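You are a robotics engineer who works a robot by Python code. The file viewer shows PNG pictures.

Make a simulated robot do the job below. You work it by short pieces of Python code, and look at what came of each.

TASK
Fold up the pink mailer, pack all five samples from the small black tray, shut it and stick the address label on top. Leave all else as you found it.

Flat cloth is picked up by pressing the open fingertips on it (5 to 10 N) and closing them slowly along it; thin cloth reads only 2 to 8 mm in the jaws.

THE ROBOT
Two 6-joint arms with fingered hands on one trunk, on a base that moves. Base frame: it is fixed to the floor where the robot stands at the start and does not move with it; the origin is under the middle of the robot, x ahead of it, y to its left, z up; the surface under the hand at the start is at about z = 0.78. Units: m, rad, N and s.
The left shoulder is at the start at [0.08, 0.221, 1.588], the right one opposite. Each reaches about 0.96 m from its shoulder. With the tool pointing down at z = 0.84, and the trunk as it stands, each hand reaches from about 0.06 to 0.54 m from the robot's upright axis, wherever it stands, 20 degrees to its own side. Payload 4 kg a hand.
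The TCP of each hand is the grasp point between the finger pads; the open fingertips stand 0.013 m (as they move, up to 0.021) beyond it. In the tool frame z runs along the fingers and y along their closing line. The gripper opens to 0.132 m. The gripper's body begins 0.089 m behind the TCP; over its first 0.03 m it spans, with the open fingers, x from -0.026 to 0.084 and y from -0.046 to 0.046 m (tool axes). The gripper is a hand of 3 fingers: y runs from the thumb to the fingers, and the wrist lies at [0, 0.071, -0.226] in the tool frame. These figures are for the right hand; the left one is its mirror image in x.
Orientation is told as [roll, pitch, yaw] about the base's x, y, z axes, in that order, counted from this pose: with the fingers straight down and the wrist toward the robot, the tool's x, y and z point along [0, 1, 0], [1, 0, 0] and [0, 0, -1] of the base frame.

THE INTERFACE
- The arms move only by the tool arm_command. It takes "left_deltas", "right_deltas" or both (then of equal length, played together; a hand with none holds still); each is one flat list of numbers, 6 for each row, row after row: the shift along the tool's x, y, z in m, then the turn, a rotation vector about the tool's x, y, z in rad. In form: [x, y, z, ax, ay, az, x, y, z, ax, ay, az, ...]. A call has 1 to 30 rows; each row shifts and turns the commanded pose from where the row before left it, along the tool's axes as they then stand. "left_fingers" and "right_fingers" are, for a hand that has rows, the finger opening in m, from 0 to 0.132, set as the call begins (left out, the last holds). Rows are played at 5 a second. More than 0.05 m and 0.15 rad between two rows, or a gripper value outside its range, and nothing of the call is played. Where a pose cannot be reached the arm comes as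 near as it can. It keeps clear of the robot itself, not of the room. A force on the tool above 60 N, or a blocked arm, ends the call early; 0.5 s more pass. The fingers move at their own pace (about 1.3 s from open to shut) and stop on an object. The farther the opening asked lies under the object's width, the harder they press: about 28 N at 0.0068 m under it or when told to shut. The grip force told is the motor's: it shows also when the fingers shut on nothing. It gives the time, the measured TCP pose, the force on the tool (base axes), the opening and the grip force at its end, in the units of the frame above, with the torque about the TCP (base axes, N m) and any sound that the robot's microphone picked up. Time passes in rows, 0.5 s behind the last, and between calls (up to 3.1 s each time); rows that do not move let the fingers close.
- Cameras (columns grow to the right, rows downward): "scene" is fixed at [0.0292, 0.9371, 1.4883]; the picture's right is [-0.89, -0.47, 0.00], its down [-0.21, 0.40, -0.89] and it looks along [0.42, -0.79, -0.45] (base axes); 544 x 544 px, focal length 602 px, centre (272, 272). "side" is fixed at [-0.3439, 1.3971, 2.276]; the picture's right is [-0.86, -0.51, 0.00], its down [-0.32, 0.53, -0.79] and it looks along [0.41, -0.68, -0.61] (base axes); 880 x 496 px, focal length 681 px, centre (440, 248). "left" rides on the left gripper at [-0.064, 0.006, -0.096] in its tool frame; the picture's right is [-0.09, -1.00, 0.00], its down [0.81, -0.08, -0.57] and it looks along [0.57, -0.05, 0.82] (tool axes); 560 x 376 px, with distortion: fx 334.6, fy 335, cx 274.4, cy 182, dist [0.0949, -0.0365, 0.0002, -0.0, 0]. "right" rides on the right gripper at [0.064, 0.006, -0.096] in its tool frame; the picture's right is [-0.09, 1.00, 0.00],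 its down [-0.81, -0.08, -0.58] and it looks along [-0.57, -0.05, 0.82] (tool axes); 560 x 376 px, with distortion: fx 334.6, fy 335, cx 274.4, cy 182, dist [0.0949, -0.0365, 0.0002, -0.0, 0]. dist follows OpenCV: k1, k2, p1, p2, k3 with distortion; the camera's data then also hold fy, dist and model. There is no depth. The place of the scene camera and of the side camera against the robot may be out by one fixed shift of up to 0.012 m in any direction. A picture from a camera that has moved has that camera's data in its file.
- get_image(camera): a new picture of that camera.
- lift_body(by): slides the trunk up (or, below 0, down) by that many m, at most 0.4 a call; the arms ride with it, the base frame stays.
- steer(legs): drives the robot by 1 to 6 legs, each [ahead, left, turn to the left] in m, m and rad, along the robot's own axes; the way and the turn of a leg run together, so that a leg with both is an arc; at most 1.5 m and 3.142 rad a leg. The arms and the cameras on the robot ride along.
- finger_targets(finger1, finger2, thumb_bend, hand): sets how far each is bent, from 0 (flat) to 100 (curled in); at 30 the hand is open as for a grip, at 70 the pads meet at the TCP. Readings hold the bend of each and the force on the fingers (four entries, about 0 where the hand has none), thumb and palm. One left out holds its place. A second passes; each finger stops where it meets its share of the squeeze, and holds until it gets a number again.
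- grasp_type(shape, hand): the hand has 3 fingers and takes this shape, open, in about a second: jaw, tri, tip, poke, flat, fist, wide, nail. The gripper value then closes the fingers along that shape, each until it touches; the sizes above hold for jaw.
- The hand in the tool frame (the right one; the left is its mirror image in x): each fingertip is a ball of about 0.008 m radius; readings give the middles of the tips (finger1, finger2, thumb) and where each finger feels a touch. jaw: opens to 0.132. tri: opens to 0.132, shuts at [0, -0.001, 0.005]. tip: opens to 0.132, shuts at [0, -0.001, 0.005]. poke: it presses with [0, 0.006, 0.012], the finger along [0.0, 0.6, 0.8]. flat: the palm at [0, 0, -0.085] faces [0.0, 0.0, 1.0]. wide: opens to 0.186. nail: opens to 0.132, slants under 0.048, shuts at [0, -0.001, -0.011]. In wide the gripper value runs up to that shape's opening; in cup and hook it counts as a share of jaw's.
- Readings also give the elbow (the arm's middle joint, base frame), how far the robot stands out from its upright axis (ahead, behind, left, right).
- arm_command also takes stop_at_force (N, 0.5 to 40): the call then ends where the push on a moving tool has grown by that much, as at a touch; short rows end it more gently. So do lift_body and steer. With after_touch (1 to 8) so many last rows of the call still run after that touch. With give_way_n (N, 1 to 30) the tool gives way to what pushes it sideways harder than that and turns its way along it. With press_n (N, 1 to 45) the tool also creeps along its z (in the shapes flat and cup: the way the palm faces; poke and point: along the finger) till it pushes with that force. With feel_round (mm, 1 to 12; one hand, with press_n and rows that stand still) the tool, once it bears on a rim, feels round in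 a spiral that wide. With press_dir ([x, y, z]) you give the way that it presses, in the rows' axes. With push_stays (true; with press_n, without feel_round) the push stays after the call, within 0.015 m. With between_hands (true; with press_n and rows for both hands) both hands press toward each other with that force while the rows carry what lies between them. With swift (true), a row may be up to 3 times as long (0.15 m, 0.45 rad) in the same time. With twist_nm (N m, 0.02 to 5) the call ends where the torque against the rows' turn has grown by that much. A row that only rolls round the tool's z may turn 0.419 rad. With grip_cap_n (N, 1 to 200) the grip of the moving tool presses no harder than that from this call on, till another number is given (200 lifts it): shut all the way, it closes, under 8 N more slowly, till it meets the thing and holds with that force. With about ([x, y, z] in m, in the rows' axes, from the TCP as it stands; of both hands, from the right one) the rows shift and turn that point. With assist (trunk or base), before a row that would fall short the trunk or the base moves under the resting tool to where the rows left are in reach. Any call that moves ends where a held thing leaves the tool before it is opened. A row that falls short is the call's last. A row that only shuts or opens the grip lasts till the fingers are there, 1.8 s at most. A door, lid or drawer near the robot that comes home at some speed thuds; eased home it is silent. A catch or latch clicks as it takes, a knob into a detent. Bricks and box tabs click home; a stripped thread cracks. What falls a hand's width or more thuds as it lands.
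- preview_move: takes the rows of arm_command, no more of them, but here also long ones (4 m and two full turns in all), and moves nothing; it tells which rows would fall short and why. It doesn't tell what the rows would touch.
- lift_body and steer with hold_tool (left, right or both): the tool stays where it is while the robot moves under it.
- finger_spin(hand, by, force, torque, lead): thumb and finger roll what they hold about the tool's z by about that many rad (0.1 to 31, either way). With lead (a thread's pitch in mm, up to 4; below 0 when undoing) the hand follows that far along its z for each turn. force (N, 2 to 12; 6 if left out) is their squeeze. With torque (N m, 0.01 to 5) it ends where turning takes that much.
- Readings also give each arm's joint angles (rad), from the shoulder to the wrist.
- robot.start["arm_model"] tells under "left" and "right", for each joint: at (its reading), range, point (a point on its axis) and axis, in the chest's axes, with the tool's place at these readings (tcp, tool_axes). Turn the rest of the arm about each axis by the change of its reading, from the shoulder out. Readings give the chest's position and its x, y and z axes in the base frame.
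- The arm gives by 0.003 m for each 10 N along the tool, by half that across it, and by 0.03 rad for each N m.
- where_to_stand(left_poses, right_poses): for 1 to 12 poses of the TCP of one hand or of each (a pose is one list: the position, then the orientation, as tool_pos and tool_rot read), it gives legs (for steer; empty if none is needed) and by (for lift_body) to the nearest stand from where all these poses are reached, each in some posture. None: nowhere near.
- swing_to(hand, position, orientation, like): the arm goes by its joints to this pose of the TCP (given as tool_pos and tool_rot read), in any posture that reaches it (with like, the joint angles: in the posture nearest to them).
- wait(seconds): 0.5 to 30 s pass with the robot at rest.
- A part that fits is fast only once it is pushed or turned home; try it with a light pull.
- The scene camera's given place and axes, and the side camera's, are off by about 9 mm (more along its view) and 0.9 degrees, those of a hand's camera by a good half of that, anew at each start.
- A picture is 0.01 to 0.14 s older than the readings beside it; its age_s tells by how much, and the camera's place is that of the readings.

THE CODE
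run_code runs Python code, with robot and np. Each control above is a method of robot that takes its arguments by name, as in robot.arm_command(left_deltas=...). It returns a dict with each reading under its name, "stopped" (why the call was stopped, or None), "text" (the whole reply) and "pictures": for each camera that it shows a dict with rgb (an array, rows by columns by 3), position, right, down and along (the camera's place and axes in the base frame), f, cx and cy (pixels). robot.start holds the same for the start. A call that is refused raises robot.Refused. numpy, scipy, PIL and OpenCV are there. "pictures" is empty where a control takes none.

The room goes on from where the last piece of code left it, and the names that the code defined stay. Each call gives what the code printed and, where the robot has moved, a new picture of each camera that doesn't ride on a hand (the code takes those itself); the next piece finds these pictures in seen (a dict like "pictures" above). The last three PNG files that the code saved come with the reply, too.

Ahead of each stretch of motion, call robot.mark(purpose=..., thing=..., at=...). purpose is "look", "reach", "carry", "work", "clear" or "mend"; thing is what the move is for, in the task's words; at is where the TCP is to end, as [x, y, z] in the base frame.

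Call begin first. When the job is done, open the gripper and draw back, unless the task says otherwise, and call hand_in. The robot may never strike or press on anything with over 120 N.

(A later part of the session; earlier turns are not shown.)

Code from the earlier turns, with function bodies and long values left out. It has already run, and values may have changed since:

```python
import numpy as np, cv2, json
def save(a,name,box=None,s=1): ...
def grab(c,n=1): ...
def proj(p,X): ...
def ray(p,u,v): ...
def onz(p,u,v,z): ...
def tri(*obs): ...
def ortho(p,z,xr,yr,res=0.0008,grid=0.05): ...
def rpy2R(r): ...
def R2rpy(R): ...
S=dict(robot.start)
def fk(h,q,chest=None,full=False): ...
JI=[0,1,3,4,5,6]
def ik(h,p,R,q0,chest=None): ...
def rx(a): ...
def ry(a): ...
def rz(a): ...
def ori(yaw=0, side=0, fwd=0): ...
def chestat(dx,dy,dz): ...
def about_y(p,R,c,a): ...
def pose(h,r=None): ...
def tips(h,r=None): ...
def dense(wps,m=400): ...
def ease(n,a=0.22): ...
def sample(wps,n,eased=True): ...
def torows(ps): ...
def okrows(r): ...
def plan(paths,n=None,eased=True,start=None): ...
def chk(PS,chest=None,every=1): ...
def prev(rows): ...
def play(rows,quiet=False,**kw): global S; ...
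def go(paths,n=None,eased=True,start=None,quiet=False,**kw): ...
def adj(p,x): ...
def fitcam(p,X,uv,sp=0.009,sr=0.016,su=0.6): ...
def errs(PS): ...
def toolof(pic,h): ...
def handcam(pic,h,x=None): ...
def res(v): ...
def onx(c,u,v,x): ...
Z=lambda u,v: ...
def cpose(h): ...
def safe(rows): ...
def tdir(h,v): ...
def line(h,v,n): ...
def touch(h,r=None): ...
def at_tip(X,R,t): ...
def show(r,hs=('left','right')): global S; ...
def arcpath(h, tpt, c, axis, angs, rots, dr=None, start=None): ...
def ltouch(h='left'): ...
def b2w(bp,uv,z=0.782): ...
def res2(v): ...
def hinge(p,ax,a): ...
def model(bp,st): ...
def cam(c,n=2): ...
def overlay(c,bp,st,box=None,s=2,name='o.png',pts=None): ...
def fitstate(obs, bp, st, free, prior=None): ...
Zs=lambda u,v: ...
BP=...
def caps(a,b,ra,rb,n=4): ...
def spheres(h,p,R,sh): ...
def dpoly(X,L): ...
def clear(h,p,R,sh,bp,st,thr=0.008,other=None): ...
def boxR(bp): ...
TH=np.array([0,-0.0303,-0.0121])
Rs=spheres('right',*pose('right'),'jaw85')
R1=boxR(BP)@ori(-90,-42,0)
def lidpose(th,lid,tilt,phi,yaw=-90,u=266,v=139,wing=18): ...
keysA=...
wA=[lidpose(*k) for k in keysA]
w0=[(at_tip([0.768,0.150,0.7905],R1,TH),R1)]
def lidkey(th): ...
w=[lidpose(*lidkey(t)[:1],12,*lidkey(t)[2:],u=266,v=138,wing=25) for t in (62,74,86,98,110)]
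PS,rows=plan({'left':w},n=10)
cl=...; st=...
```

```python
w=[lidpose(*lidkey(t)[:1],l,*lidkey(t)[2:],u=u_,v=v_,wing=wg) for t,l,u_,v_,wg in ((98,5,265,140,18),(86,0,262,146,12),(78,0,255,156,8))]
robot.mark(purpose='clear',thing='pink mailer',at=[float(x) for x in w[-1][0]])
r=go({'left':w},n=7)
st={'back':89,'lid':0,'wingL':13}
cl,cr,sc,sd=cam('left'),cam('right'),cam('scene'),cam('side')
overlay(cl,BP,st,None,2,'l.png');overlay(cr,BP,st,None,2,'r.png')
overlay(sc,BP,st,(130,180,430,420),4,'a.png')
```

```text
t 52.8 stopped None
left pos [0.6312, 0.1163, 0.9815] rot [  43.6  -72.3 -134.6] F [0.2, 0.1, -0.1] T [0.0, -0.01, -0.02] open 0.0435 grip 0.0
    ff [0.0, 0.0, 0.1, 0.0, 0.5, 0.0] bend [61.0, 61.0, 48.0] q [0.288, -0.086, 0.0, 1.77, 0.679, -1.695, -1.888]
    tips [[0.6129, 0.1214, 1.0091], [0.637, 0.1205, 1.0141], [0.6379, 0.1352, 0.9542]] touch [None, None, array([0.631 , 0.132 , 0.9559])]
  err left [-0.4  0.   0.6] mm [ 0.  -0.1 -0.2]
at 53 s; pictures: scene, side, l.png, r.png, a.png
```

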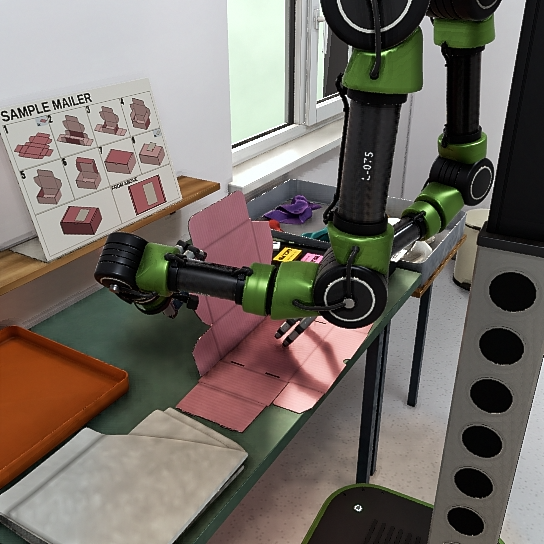

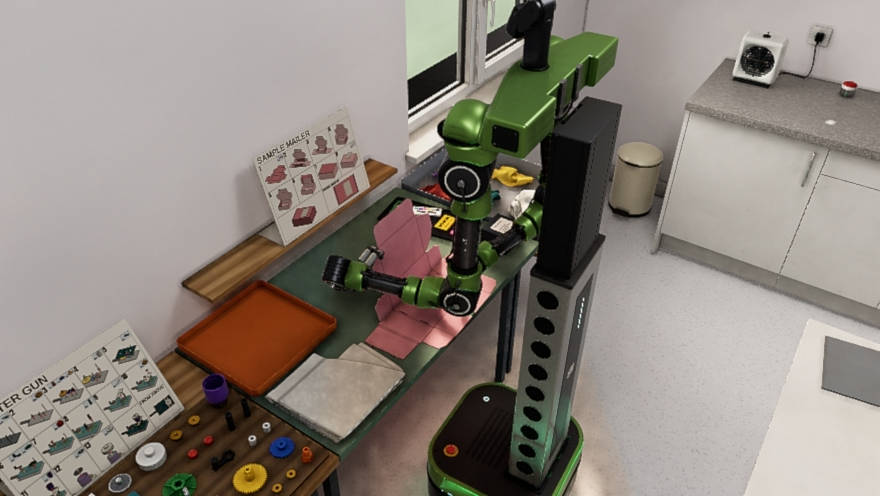

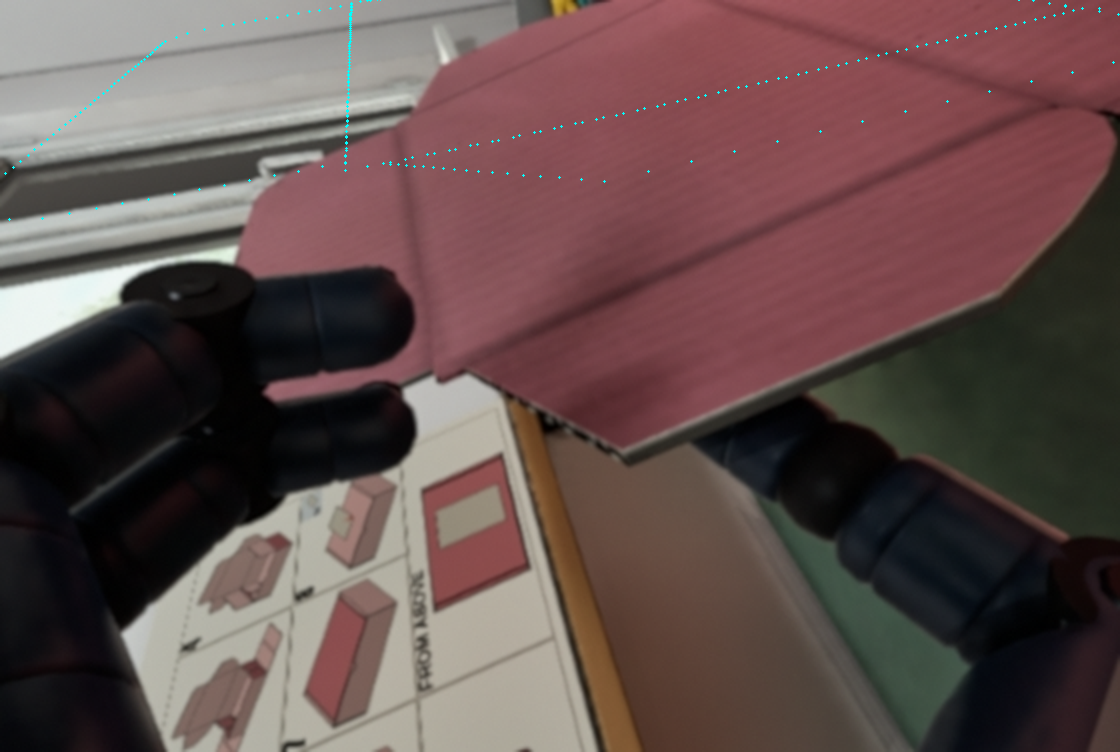

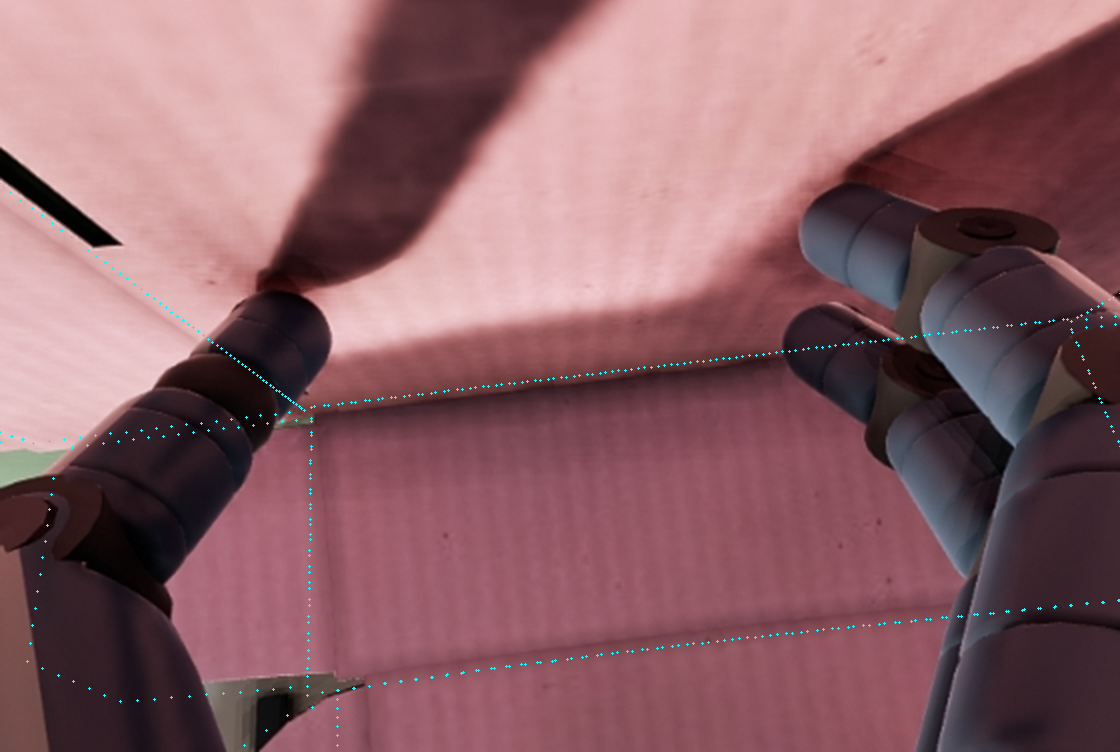

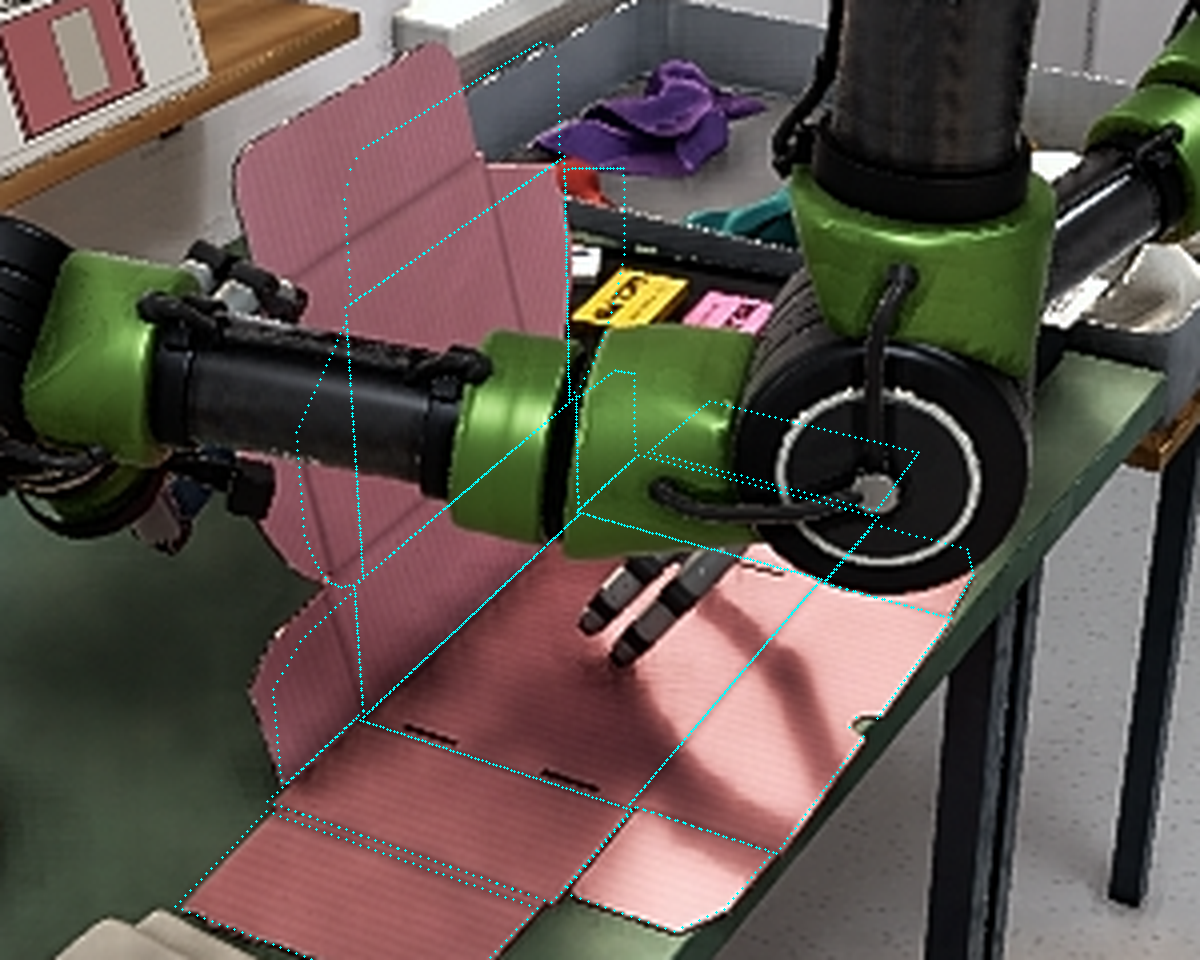

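```python
def handR(tilt,phi,yaw,h='left'):
    s=1 if h=='left' else -1
    return boxR(BP)@rz(s*(yaw+90))@ry(-phi)@ori(-90*s,-tilt*s,0)
def keypose(st,P,o,tp=None,h='left'):
    _,pt=model(BP,st);R=handR(*o,h);return at_tip(pt(*P),R,TH if tp is None else tp),R
def ikcost(h,p,R,q0,chest=None):
    q,e=ik(h,p,R,q0,chest);ch=chest or (np.array(S['chest position']),np.eye(3));el=fk(h,q,chest,True)[2][3]-ch[0]
    c=e*1000+max(0,abs(q[5])-1.93)*200+max(0,abs(q[6])-2.9)*100+max(0,0.35-abs(q[5]))*30
    c+=max(0,min(-0.012-el[0],0.27-abs(el[1])))*1000
    return c,q
from scipy.optimize import minimize
def optkey(st,P,o0,q0,sh='nail44',other=None,tp=None,h='left',marg=0.008,chest=None,w=0.0015,skip=('thtip',)):
    def f(o):
        p,R=keypose(st,P,o,tp,h);c=0
        for nm,k,d in clear(h,p,R,sh,BP,st,thr=marg,other=other):
            if nm in skip and k!='table': continue
            c+=max(0,(2 if nm=='th' and k!='table' else marg*1000)-d)
        return c+ikcost(h,p,R,q0,chest)[0]+w*np.sum((np.array(o)-o0)**2)
    r=minimize(f,o0,method='Nelder-Mead',options=dict(maxfev=110,initial_simplex=np.vstack([o0,o0+12*np.diag([-1,-1,-1])])))
    p,R=keypose(st,P,r.x,tp,h);c,q=ikcost(h,p,R,q0,chest)
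    print(np.round(r.x),'cost %.1f ik %.1f'%(r.fun,c),np.round(q[JI],2),clear(h,p,R,sh,BP,st,thr=marg,other=other));return r.x,q
def clear(h,p,R,sh,bp,st,thr=0.008,other=None):
    polys,_=model(bp,st);res=[];polys={k:v for k,v in polys.items() if v[:,2].max()>0.785}
    sp=spheres(h,p,R,sh);C=np.array([c for L in sp.values() for c,r in L]);Rr=np.array([r for L in sp.values() for c,r in L]);N=np.array([k for k,L in sp.items() for _ in L])
    def add(d,k,t):
        for nm in set(N[d<t]): res.append((str(nm),k,round(float(d[N==nm].min()*1000),1)))
    add(C[:,2]-Rr-0.78,'table',thr)
    for k,L in polys.items():
        n=np.cross(L[1]-L[0],L[2]-L[1]);n/=np.linalg.norm(n);e1=(L[1]-L[0]);e1/=np.linalg.norm(e1);e2=np.cross(n,e1);dd=C-L[0];dn=dd@n
        idx=np.where(abs(dn)-Rr-0.001<thr)[0]
        if not len(idx): continue
        Q=np.stack([(L-L[0])@e1,(L-L[0])@e2],-1).astype(np.float32)*1000;d=np.ones(len(C))
        for i in idx: d[i]=np.hypot(dn[i],min(0,cv2.pointPolygonTest(Q,(float(dd[i]@e1*1000),float(dd[i]@e2*1000)),True)/1000))-Rr[i]-0.001
        add(d,k,thr)
    if other:
        C2=np.array([c for L in other.values() for c,r in L]);R2=np.array([r for L in other.values() for c,r in L])
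        add((np.linalg.norm(C[:,None]-C2[None],axis=2)-R2[None]).min(1)-Rr,'other',thr+0.01)
    return res
K=[({'back':100,'lid':7,'wingL':20},('wingL',240,140,-9)),({'back':112,'lid':7,'wingL':21},('wingL',215,122,-9)),({'back':120,'lid':2,'wingL':14},('lid',190,103,-9)),({'back':128,'lid':-5,'wingL':14},('lid',168,98,-9)),({'back':135,'lid':-12,'wingL':14},('back',149,98,-9))]
q=np.array(S['left_joint angles']);O=[]
for (st,Pk),o0 in zip(K,[(72,0,-98),(62,-10,-105),(52,-15,-112),(46,-15,-115),(42,-15,-115)]):
    o,q=optkey(st,Pk,np.array(o0,float),q,other=Rs);O.append(o)
print(clear('right',*pose('right'),'jaw85',BP,K[-1][0],thr=0.02))
```

```text
[  85.   -3. -100.] cost 0.3 ik 0.0 [ 0.29 -0.11  1.67  0.71 -1.93 -1.9 ] [('th', 'wingL', 2.0), ('thtip', 'wingL', 0.0)]
[  62.  -10. -105.] cost 0.0 ik 0.0 [ 0.02 -0.12  1.79  0.34 -1.93 -1.76] [('thtip', 'lid', 7.4), ('th', 'wingL', 4.9), ('thtip', 'wingL', -0.0)]
[  52.  -14. -112.] cost 0.0 ik 0.0 [-0.17 -0.05  1.69  0.16 -1.93 -1.74] [('th', 'lid', 5.2), ('thtip', 'lid', 0.0), ('th', 'wingL', 4.5), ('thtip', 'wingL', 1.5)]
[  46.  -15. -115.] cost 0.0 ik 0.0 [-0.26 -0.02  1.62  0.05 -1.88 -1.74] [('th', 'back', 7.3), ('thtip', 'back', 6.1), ('th', 'lid', 4.7), ('thtip', 'lid', 0.0), ('th', 'wingL', 4.7), ('thtip', 'wingL', 4.7)]
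[  43.  -16. -114.] cost 0.0 ik 0.0 [-0.29 -0.    1.55  0.01 -1.83 -1.72] [('th', 'back', 4.4), ('thtip', 'back', 0.0), ('th', 'lid', 7.8), ('f1tip', 'lid', 8.0), ('thtip', 'lid', 2.3), ('thtip', 'wingL', 7.0), ('th', 'ebL', 5.4)]
[('th', 'table', 16.8), ('thtip', 'table', 6.6), ('f1', 'table', 16.2), ('f2tip', 'table', 19.3), ('f1tip', 'table', 5.5), ('wrist', 'lid', 12.8), ('palm', 'lid', 19.4), ('wrist', 'flap', -1.7)]
at 53 s; pictures: none, as the robot has not moved
```

```python
O=[(72,2,-98),(61,-6,-105),(52,-11,-111),(46,-13,-114),(43,-13,-114)]
w=[keypose({'back':88,'lid':3,'wingL':17},('wingL',250,148,-9),(76,9,-93))]+[keypose(st,Pk,o) for (st,Pk),o in zip(K,O)]
for (st,Pk),(p,R) in zip(K,w[1:]): print([x for x in clear('left',p,R,'nail44',BP,st,other=Rs,thr=0.005) if x[0]!='thtip'])
PS,rows=plan({'left':w},n=14);chk(PS)
if safe(rows):
    robot.mark(purpose='work',thing='pink mailer',at=[float(x) for x in w[-1][0]])
    r=play(rows);errs(PS);print(r['right_contact_force'],r['right_wrist_torque'])
    st=K[-1][0]
    cl,cr,sc,sd=cam('left'),cam('right'),cam('scene'),cam('side')
    overlay(cl,BP,st,None,2,'l.png');overlay(cr,BP,st,None,2,'r.png')
    overlay(sc,BP,st,(130,180,430,420),4,'a.png')
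```

```text
[('th', 'wingL', 3.6), ('f1tip', 'wingL', -3.7)]
[]
[('th', 'wingL', 4.4)]
[('th', 'lid', 4.6), ('th', 'wingL', 4.6)]
[('th', 'back', 4.3)]
left 14 rows; ik err 0.0000 maxstep 0.07 end [-0.28 -0.03  1.59  0.02 -1.79 -1.72] min [-0.28 -0.19  1.59  0.02 -1.89 -1.88] max [ 0.28 -0.03  1.88  0.68 -1.69 -1.72]
t 56.2 stopped stopped in row 14 (left hand): the force on the tool passed its limit at 66 N (the readings are from after the stop); the commanded pose is now the measured one
left pos [0.5564, 0.0574, 0.8838] rot [ -14.3  -48.8 -103.2] F [3.5, 5.6, 21.5] T [-0.24, -0.07, 0.17] open 0.0424 grip 0.1
    ff [26.0, 7.2, 0.0, 0.0, 0.1, 0.0] bend [58.0, 62.0, 48.0] q [-0.168, -0.051, 0.0, 1.693, 0.127, -1.84, -1.789]
    tips [[0.5452, 0.0481, 0.918], [0.5677, 0.041, 0.9075], [0.5663, 0.0857, 0.868]] touch [array([0.5635, 0.0644, 0.9628]), array([0.5594, 0.0355, 0.9316]), None]
  > stops so far: 1, the hardest at 66 N
  > stopped in row 14 (left hand): the force on the tool passed its limit at 66 N (the readings are from after the stop); the commanded pose is now the measured one
  err left [13.9  8.6 34. ] [-7.5 -0.6  2.3]
[-1.3, -1.3, 2.4] [0.05, 0.01, 0.02]
at 56 s; hardest force stop 66 N; pictures: scene, side, l.png, r.png, a.png
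```

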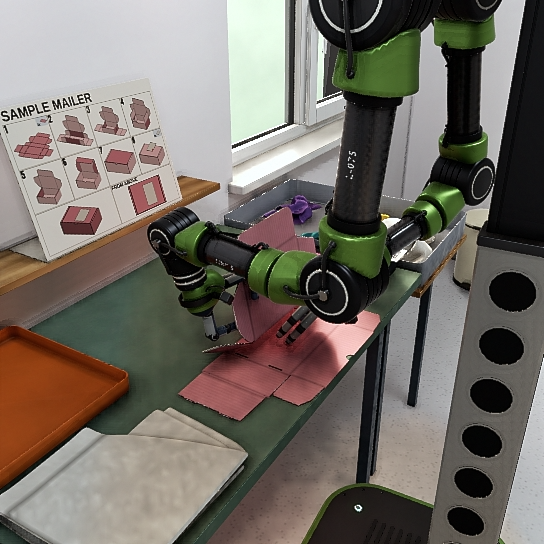

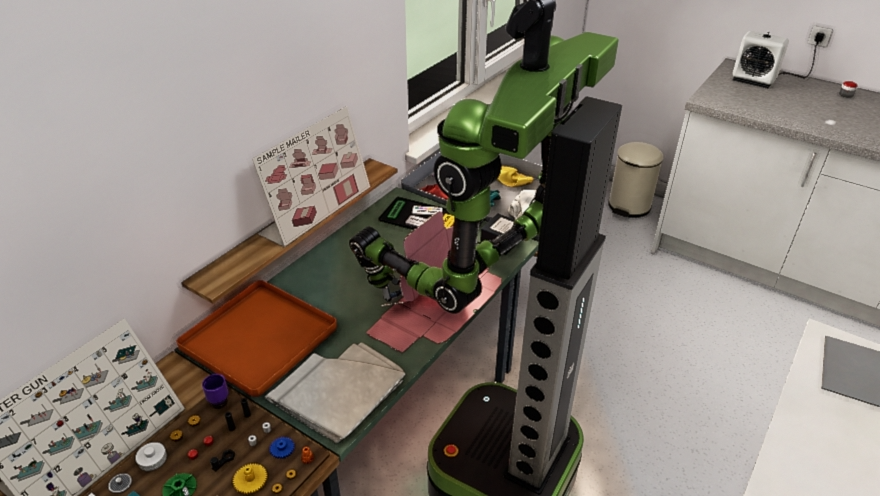

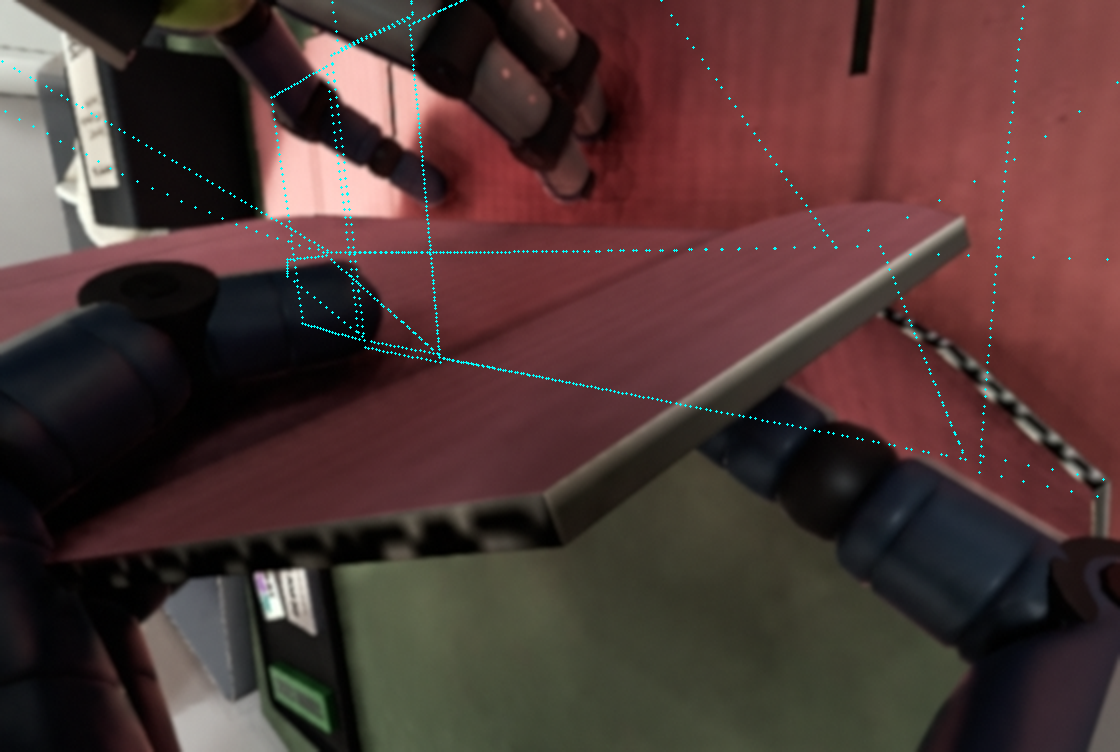

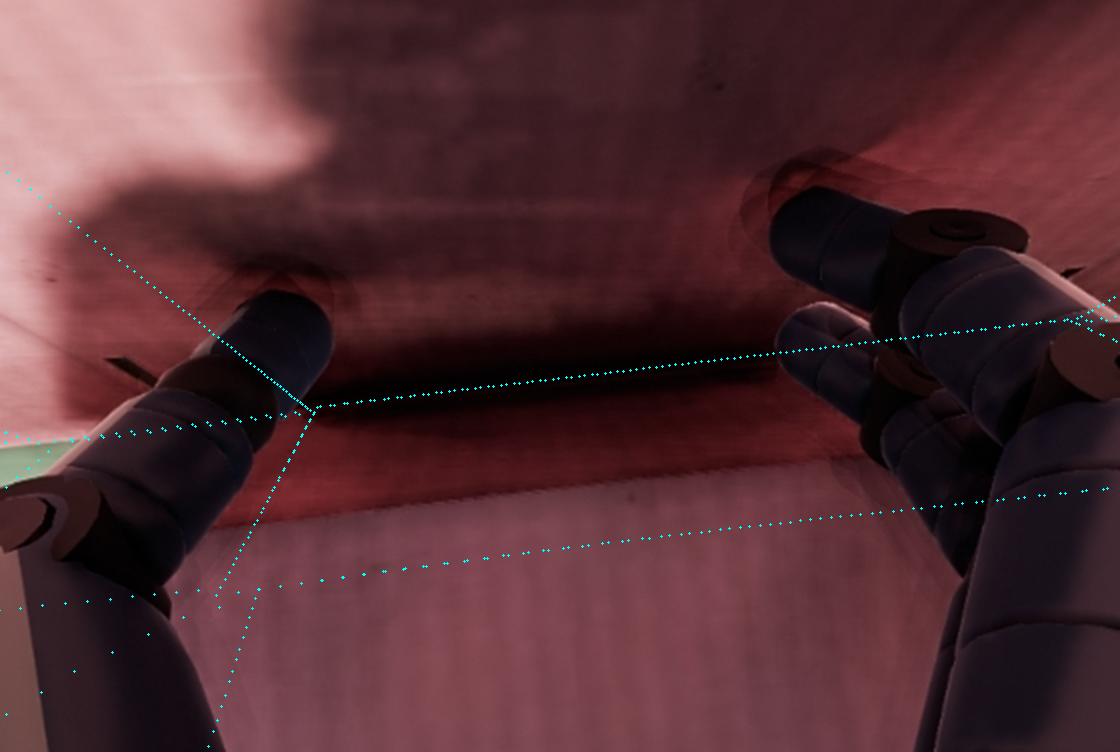

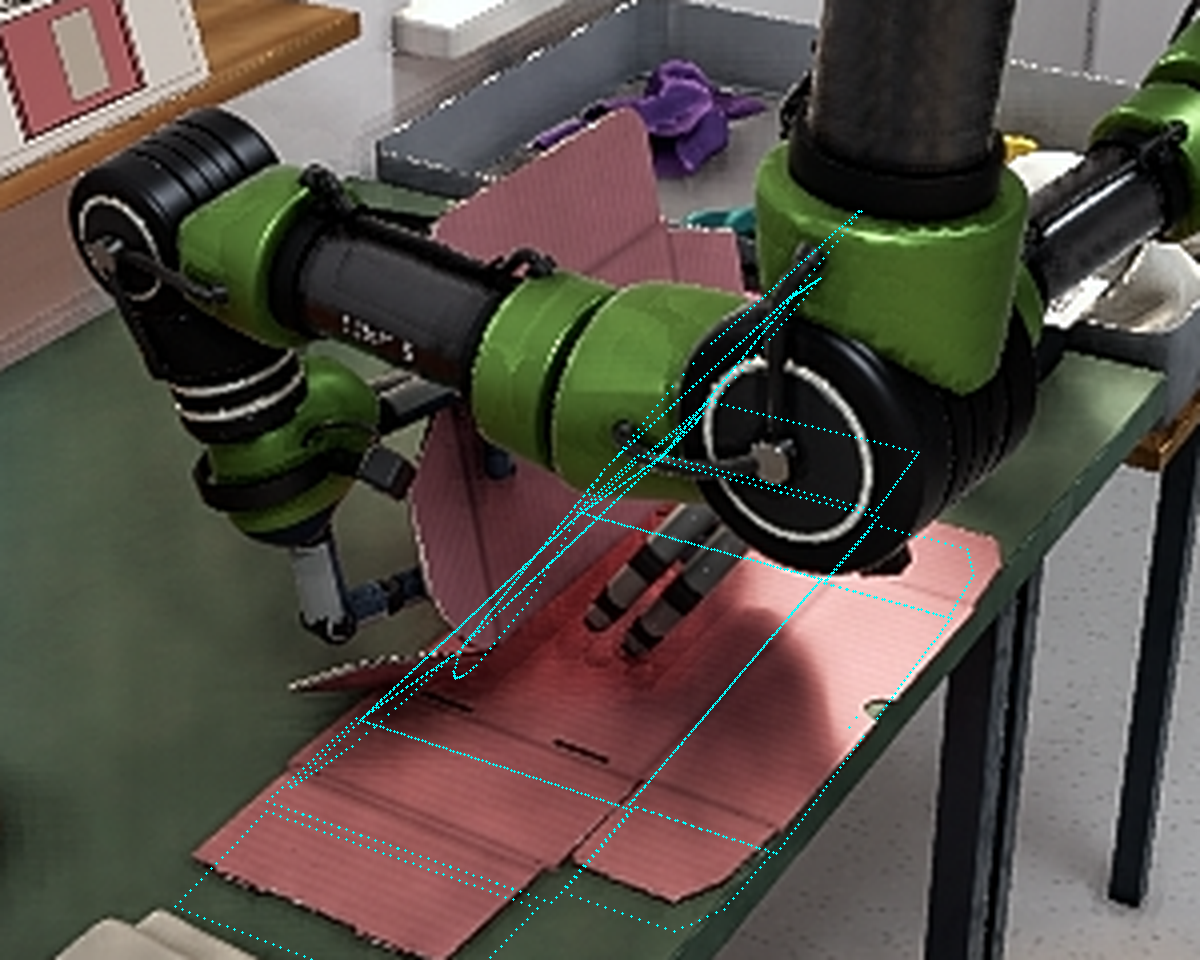

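```python
show(S)
cl,cr,sc,sd=cam('left',3),cam('right',3),cam('scene',4),cam('side',4)
Za=lambda u,v:(130+u/4,180+v/4)
ob=[(sc,('floor',-79,116.8),Za(643,781)),(sc,('inL',71.5,283),Za(194,856)),(sc,('efL',-138,189),Za(672,902)),(sc,('floor',-56.3,112.5),Za(607,761)),(sc,('floor',-25.3,112.5),Za(555,742)),(sc,('floor',25,112.5),Za(472,710)),(sc,('efR',-138,-189),Za(990,538)),(sc,('front',-146,0),Za(865,708)),
 (sc,('wingR',275,-177.4),Za(736,233)),(sc,('flap',373,-97),Za(634,112)),(sc,('lid',157.4,110),Za(482,650)),(cl,('wingL',275,177.4),(553/2,518/2)),(cl,('wingL',221,177.4),(966/2,232/2)),(cl,('floor',-25.3,112.5),(858/2,73/2))]
BP2,ST2=fitstate(ob,BP,{'back':145,'lid':-50,'wingL':20},['x','y','yaw','back','lid','wingL'])
overlay(sc,BP2,ST2,(130,180,430,440),4,'a.png');overlay(cl,BP2,ST2,None,2,'l.png');overlay(sd,BP2,ST2,(330,180,560,380),5,'b.png')
```

```text
t 56.2 stopped stopped in row 14 (left hand): the force on the tool passed its limit at 66 N (the readings are from after the stop); the commanded pose is now the measured one
left pos [0.5564, 0.0574, 0.8838] rot [ -14.3  -48.8 -103.2] F [3.5, 5.6, 21.5] T [-0.24, -0.07, 0.17] open 0.0424 grip 0.1
    ff [26.0, 7.2, 0.0, 0.0, 0.1, 0.0] bend [58.0, 62.0, 48.0] q [-0.168, -0.051, 0.0, 1.693, 0.127, -1.84, -1.789]
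    tips [[0.5452, 0.0481, 0.918], [0.5677, 0.041, 0.9075], [0.5663, 0.0857, 0.868]] touch [array([0.5635, 0.0644, 0.9628]), array([0.5594, 0.0355, 0.9316]), None]
right pos [0.5075, -0.0632, 0.8008] rot [-35.   -3.7  92. ] F [-1.3, -1.3, 2.4] T [0.05, 0.01, 0.02] open 0.0809 grip 1.4
    ff [1.9, 0.0, 0.0, 0.0, 0.7, 0.0] bend [47.0, 45.0, 45.0] q [-1.148, -0.344, 0.0, 1.679, -0.737, -1.751, -0.192]
    tips [[0.4991, -0.017, 0.793], [0.519, -0.0136, 0.8059], [0.5118, -0.1138, 0.7944]] touch [array([ 0.5008, -0.0145,  0.7831]), None, array([ 0.5131, -0.118 ,  0.7841])]
  > stops so far: 1, the hardest at 66 N
  > stopped in row 14 (left hand): the force on the tool passed its limit at 66 N (the readings are from after the stop); the commanded pose is now the measured one
bp [ 0.5177 -0.0481] -4.63 {'back': np.float64(145.6), 'lid': np.float64(-67.3), 'wingL': np.float64(15.7)} res [-0.4, -1.0, -1.3, -0.2, -0.1, -0.9, -0.0, -0.7, -0.1, -0.8, 0.2, -0.4, 2.1, 0.2, 0.6, -1.2, -0.8, -1.5, -0.0, -1.2, 3.2, -2.8, 0.1, 0.1, 0.2, -0.3, 0.3, 0.5]
at 56 s; pictures: a.png, l.png, b.png
```

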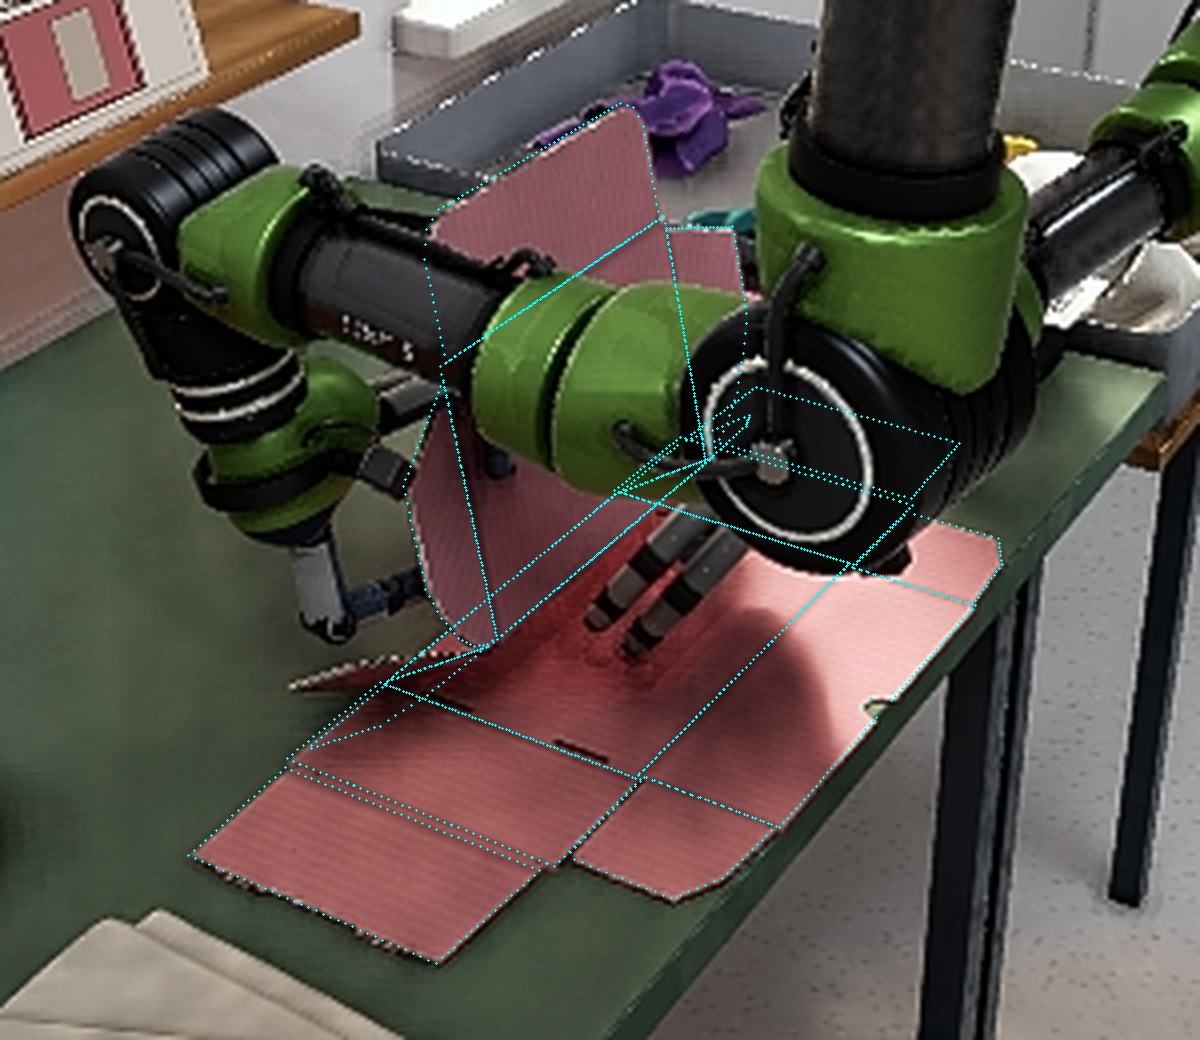

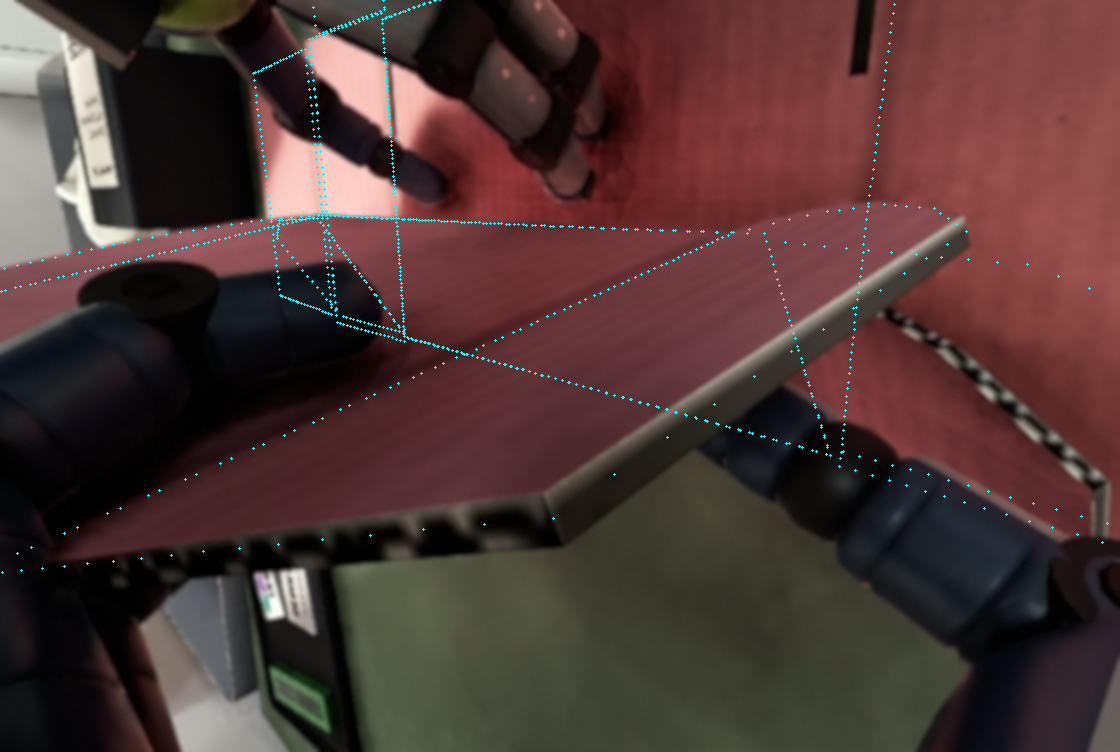

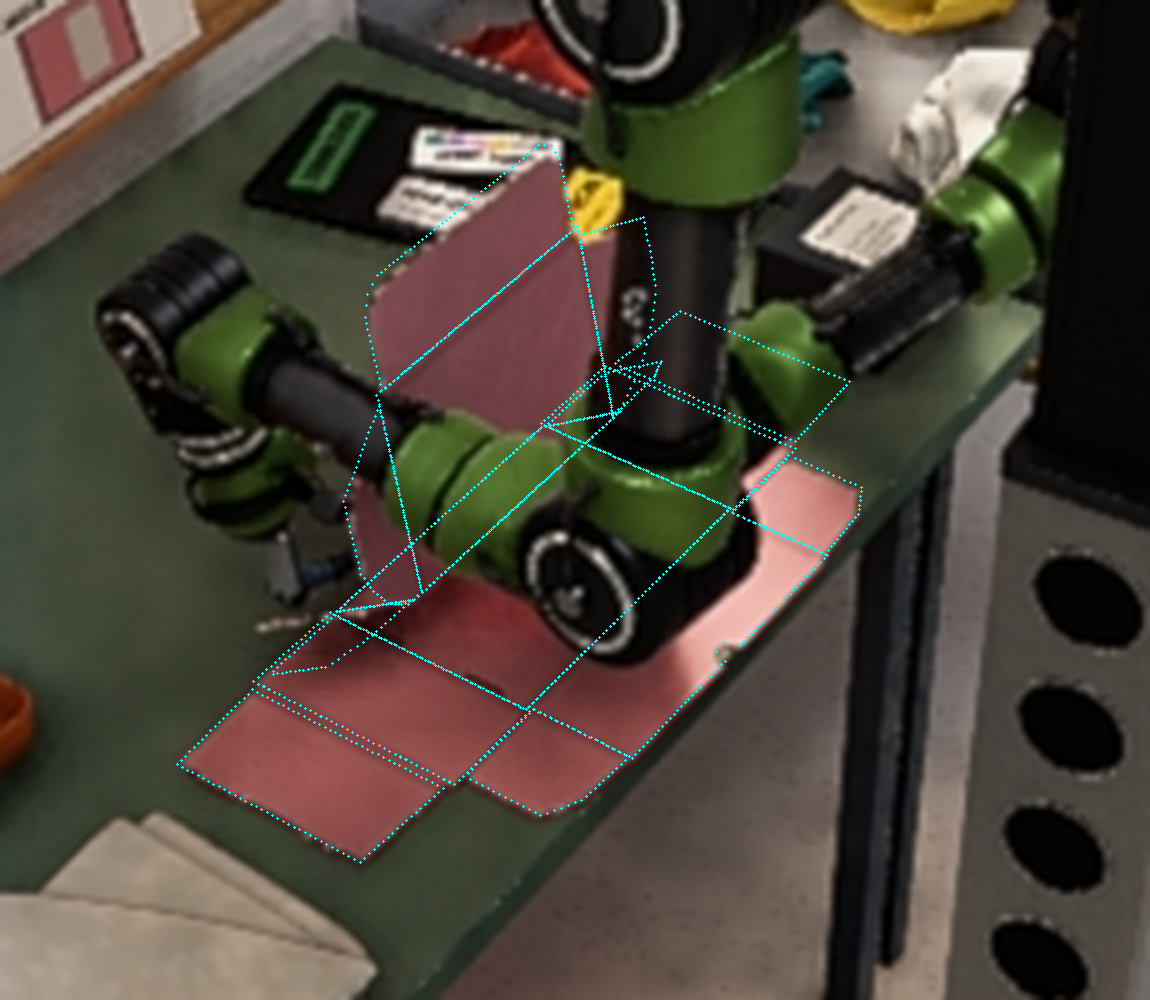

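```python
BP=BP2;ST=ST2
robot.mark(purpose='mend',thing='pink mailer',at=[0.562,0.062,0.90])
r=play({'right':np.zeros((4,6))},press_n=20,press_dir=tdir('right',[0,0,-1]),push_stays=True)
p,R=pose('left');c=np.array([0.561,0.05,0.945]);M=rz(11)
r=go({'left':[(c+M@(p-c)+[0.006,0.004,0.016],M@R)]},n=5)
print(r['right_contact_force'])
cl,sc=cam('left'),cam('scene')
overlay(sc,BP,ST,(130,180,430,440),4,'a.png');overlay(cl,BP,ST,None,2,'l.png')
```

```text
t 57.7 stopped None
right pos [0.5078, -0.061, 0.8005] rot [-35.4  -3.8  92.2] F [-0.1, -4.2, 22.3] T [0.19, 0.08, 0.08] open 0.0846 grip 0.1
    ff [14.7, 0.1, 0.0, 0.0, 8.4, 0.0] bend [46.0, 45.0, 44.0] q [-1.154, -0.344, 0.0, 1.672, -0.738, -1.747, -0.178]
    tips [[0.4988, -0.0125, 0.7926], [0.5193, -0.011, 0.806], [0.5129, -0.1109, 0.793]] touch [array([ 0.5006, -0.0098,  0.7829]), None, array([ 0.5139, -0.1158,  0.7816])]
  > stops so far: 1, the hardest at 66 N
t 59.4 stopped None
left pos [0.5584, 0.0598, 0.8946] rot [-14.  -46.7 -92.7] F [1.9, -3.8, 0.4] T [0.28, -0.36, 0.0] open 0.0449 grip 0.1
    ff [5.6, 4.1, 0.1, 0.1, 4.1, 0.1] bend [59.0, 60.0, 48.0] q [-0.157, -0.105, 0.0, 1.787, 0.124, -1.857, -1.607]
    tips [[0.5484, 0.0491, 0.9264], [0.5717, 0.043, 0.9212], [0.5627, 0.0898, 0.8781]] touch [array([0.5697, 0.0721, 0.9724]), array([0.5672, 0.0377, 0.9443]), array([0.555 , 0.0885, 0.8781])]
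  > stops so far: 1, the hardest at 66 N
  err left [-4.2 -1.7 -3.6] mm [ 0.9  0.2 -0.8]
[-0.9, 3.5, 17.4]
at 59 s; pictures: scene, side, a.png, l.png
```

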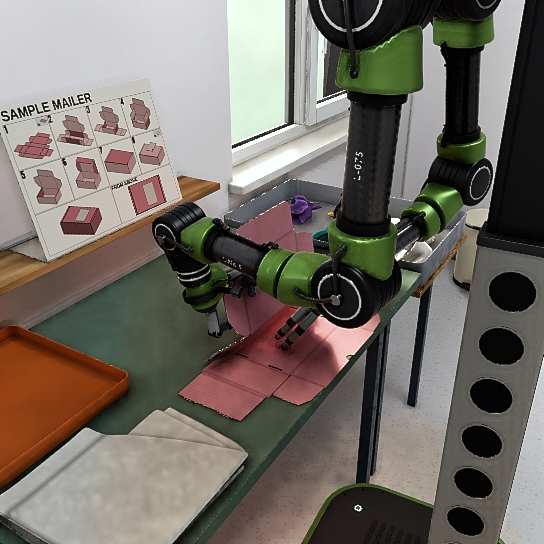

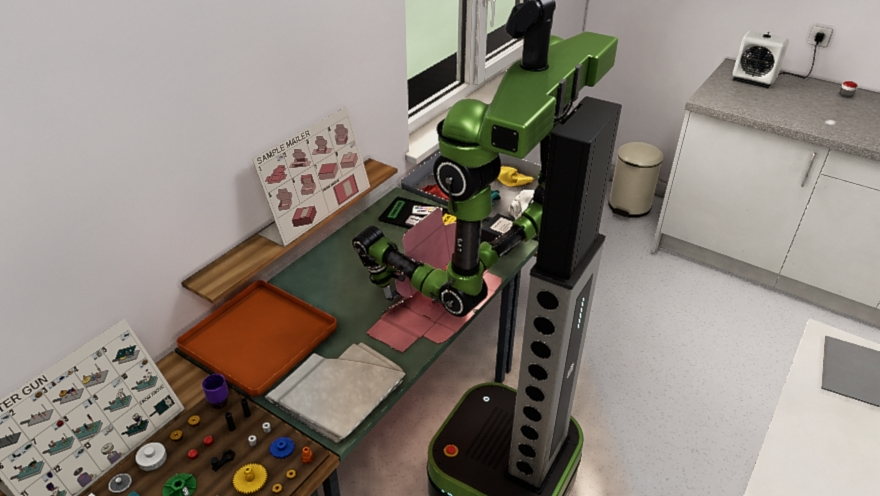

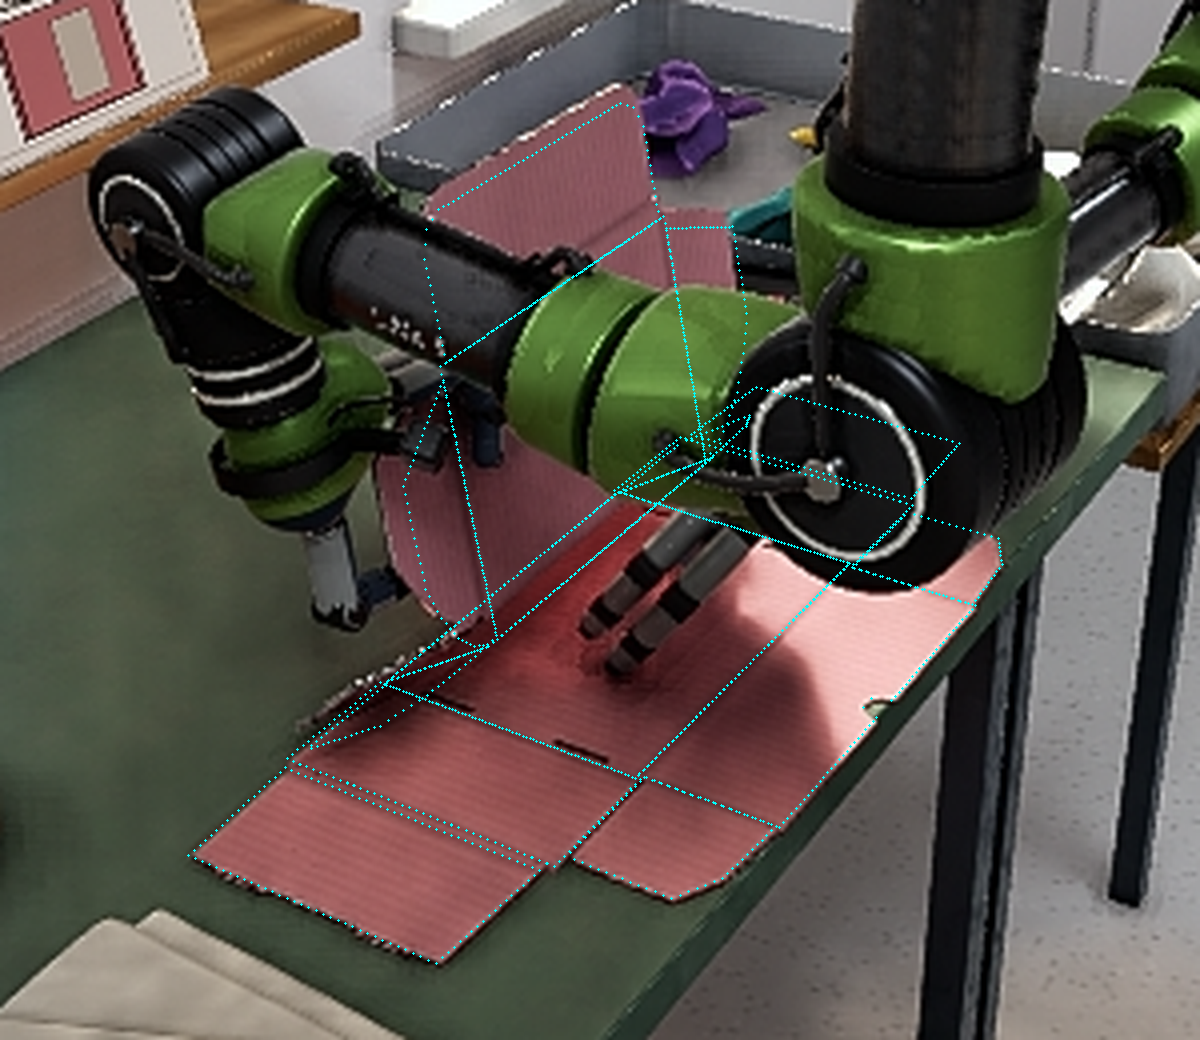

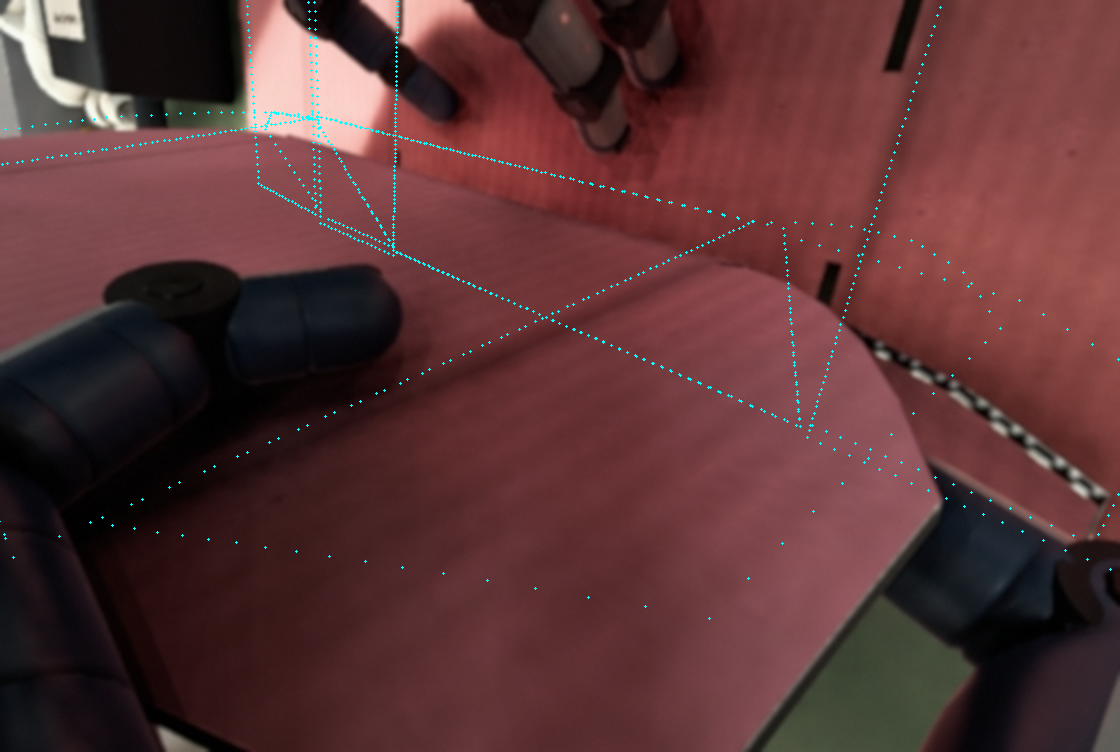

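```python
p,R=pose('left');Bm=boxR(BP)
def dwall(a0,a1): return Bm@np.array([0.079*(np.cos(np.radians(a1))-np.cos(np.radians(a0))),0,0.079*(np.sin(np.radians(a1))-np.sin(np.radians(a0)))])
w=[(p+dwall(135,a)+Bm@np.array([0,s,0.4*s]),R) for a,s in [(123,0),(111,0.004),(100,0.018)]]
robot.mark(purpose='mend',thing='pink mailer',at=[float(x) for x in w[-1][0]])
r=go({'left':w},n=7)
print(r['right_contact_force'])
cl,sc=cam('left'),cam('scene');st={'back':100,'lid':-22,'wingL':0}
overlay(sc,BP,st,(130,180,430,440),4,'a.png');overlay(cl,BP,st,None,2,'l.png')
```

```text
t 61.3 stopped None
left pos [0.6015, 0.0746, 0.922] rot [-15.  -47.2 -92.1] F [0.8, -0.2, -0.2] T [0.04, 0.02, -0.01] open 0.0435 grip 0.0
    ff [0.0, 0.3, 0.0, 0.0, 0.0, 0.0] bend [61.0, 60.0, 48.0] q [-0.099, 0.012, 0.0, 1.738, 0.127, -1.941, -1.656]
    tips [[0.5924, 0.0657, 0.9523], [0.6151, 0.058, 0.9486], [0.6058, 0.1045, 0.907]] touch None
  > stops so far: 1, the hardest at 66 N
  err left [-0.4  0.3 -1.7] mm [-0.5  0.7 -0.1]
[-0.8, 1.8, 19.7]
at 61 s; pictures: scene, side, a.png, l.png
```

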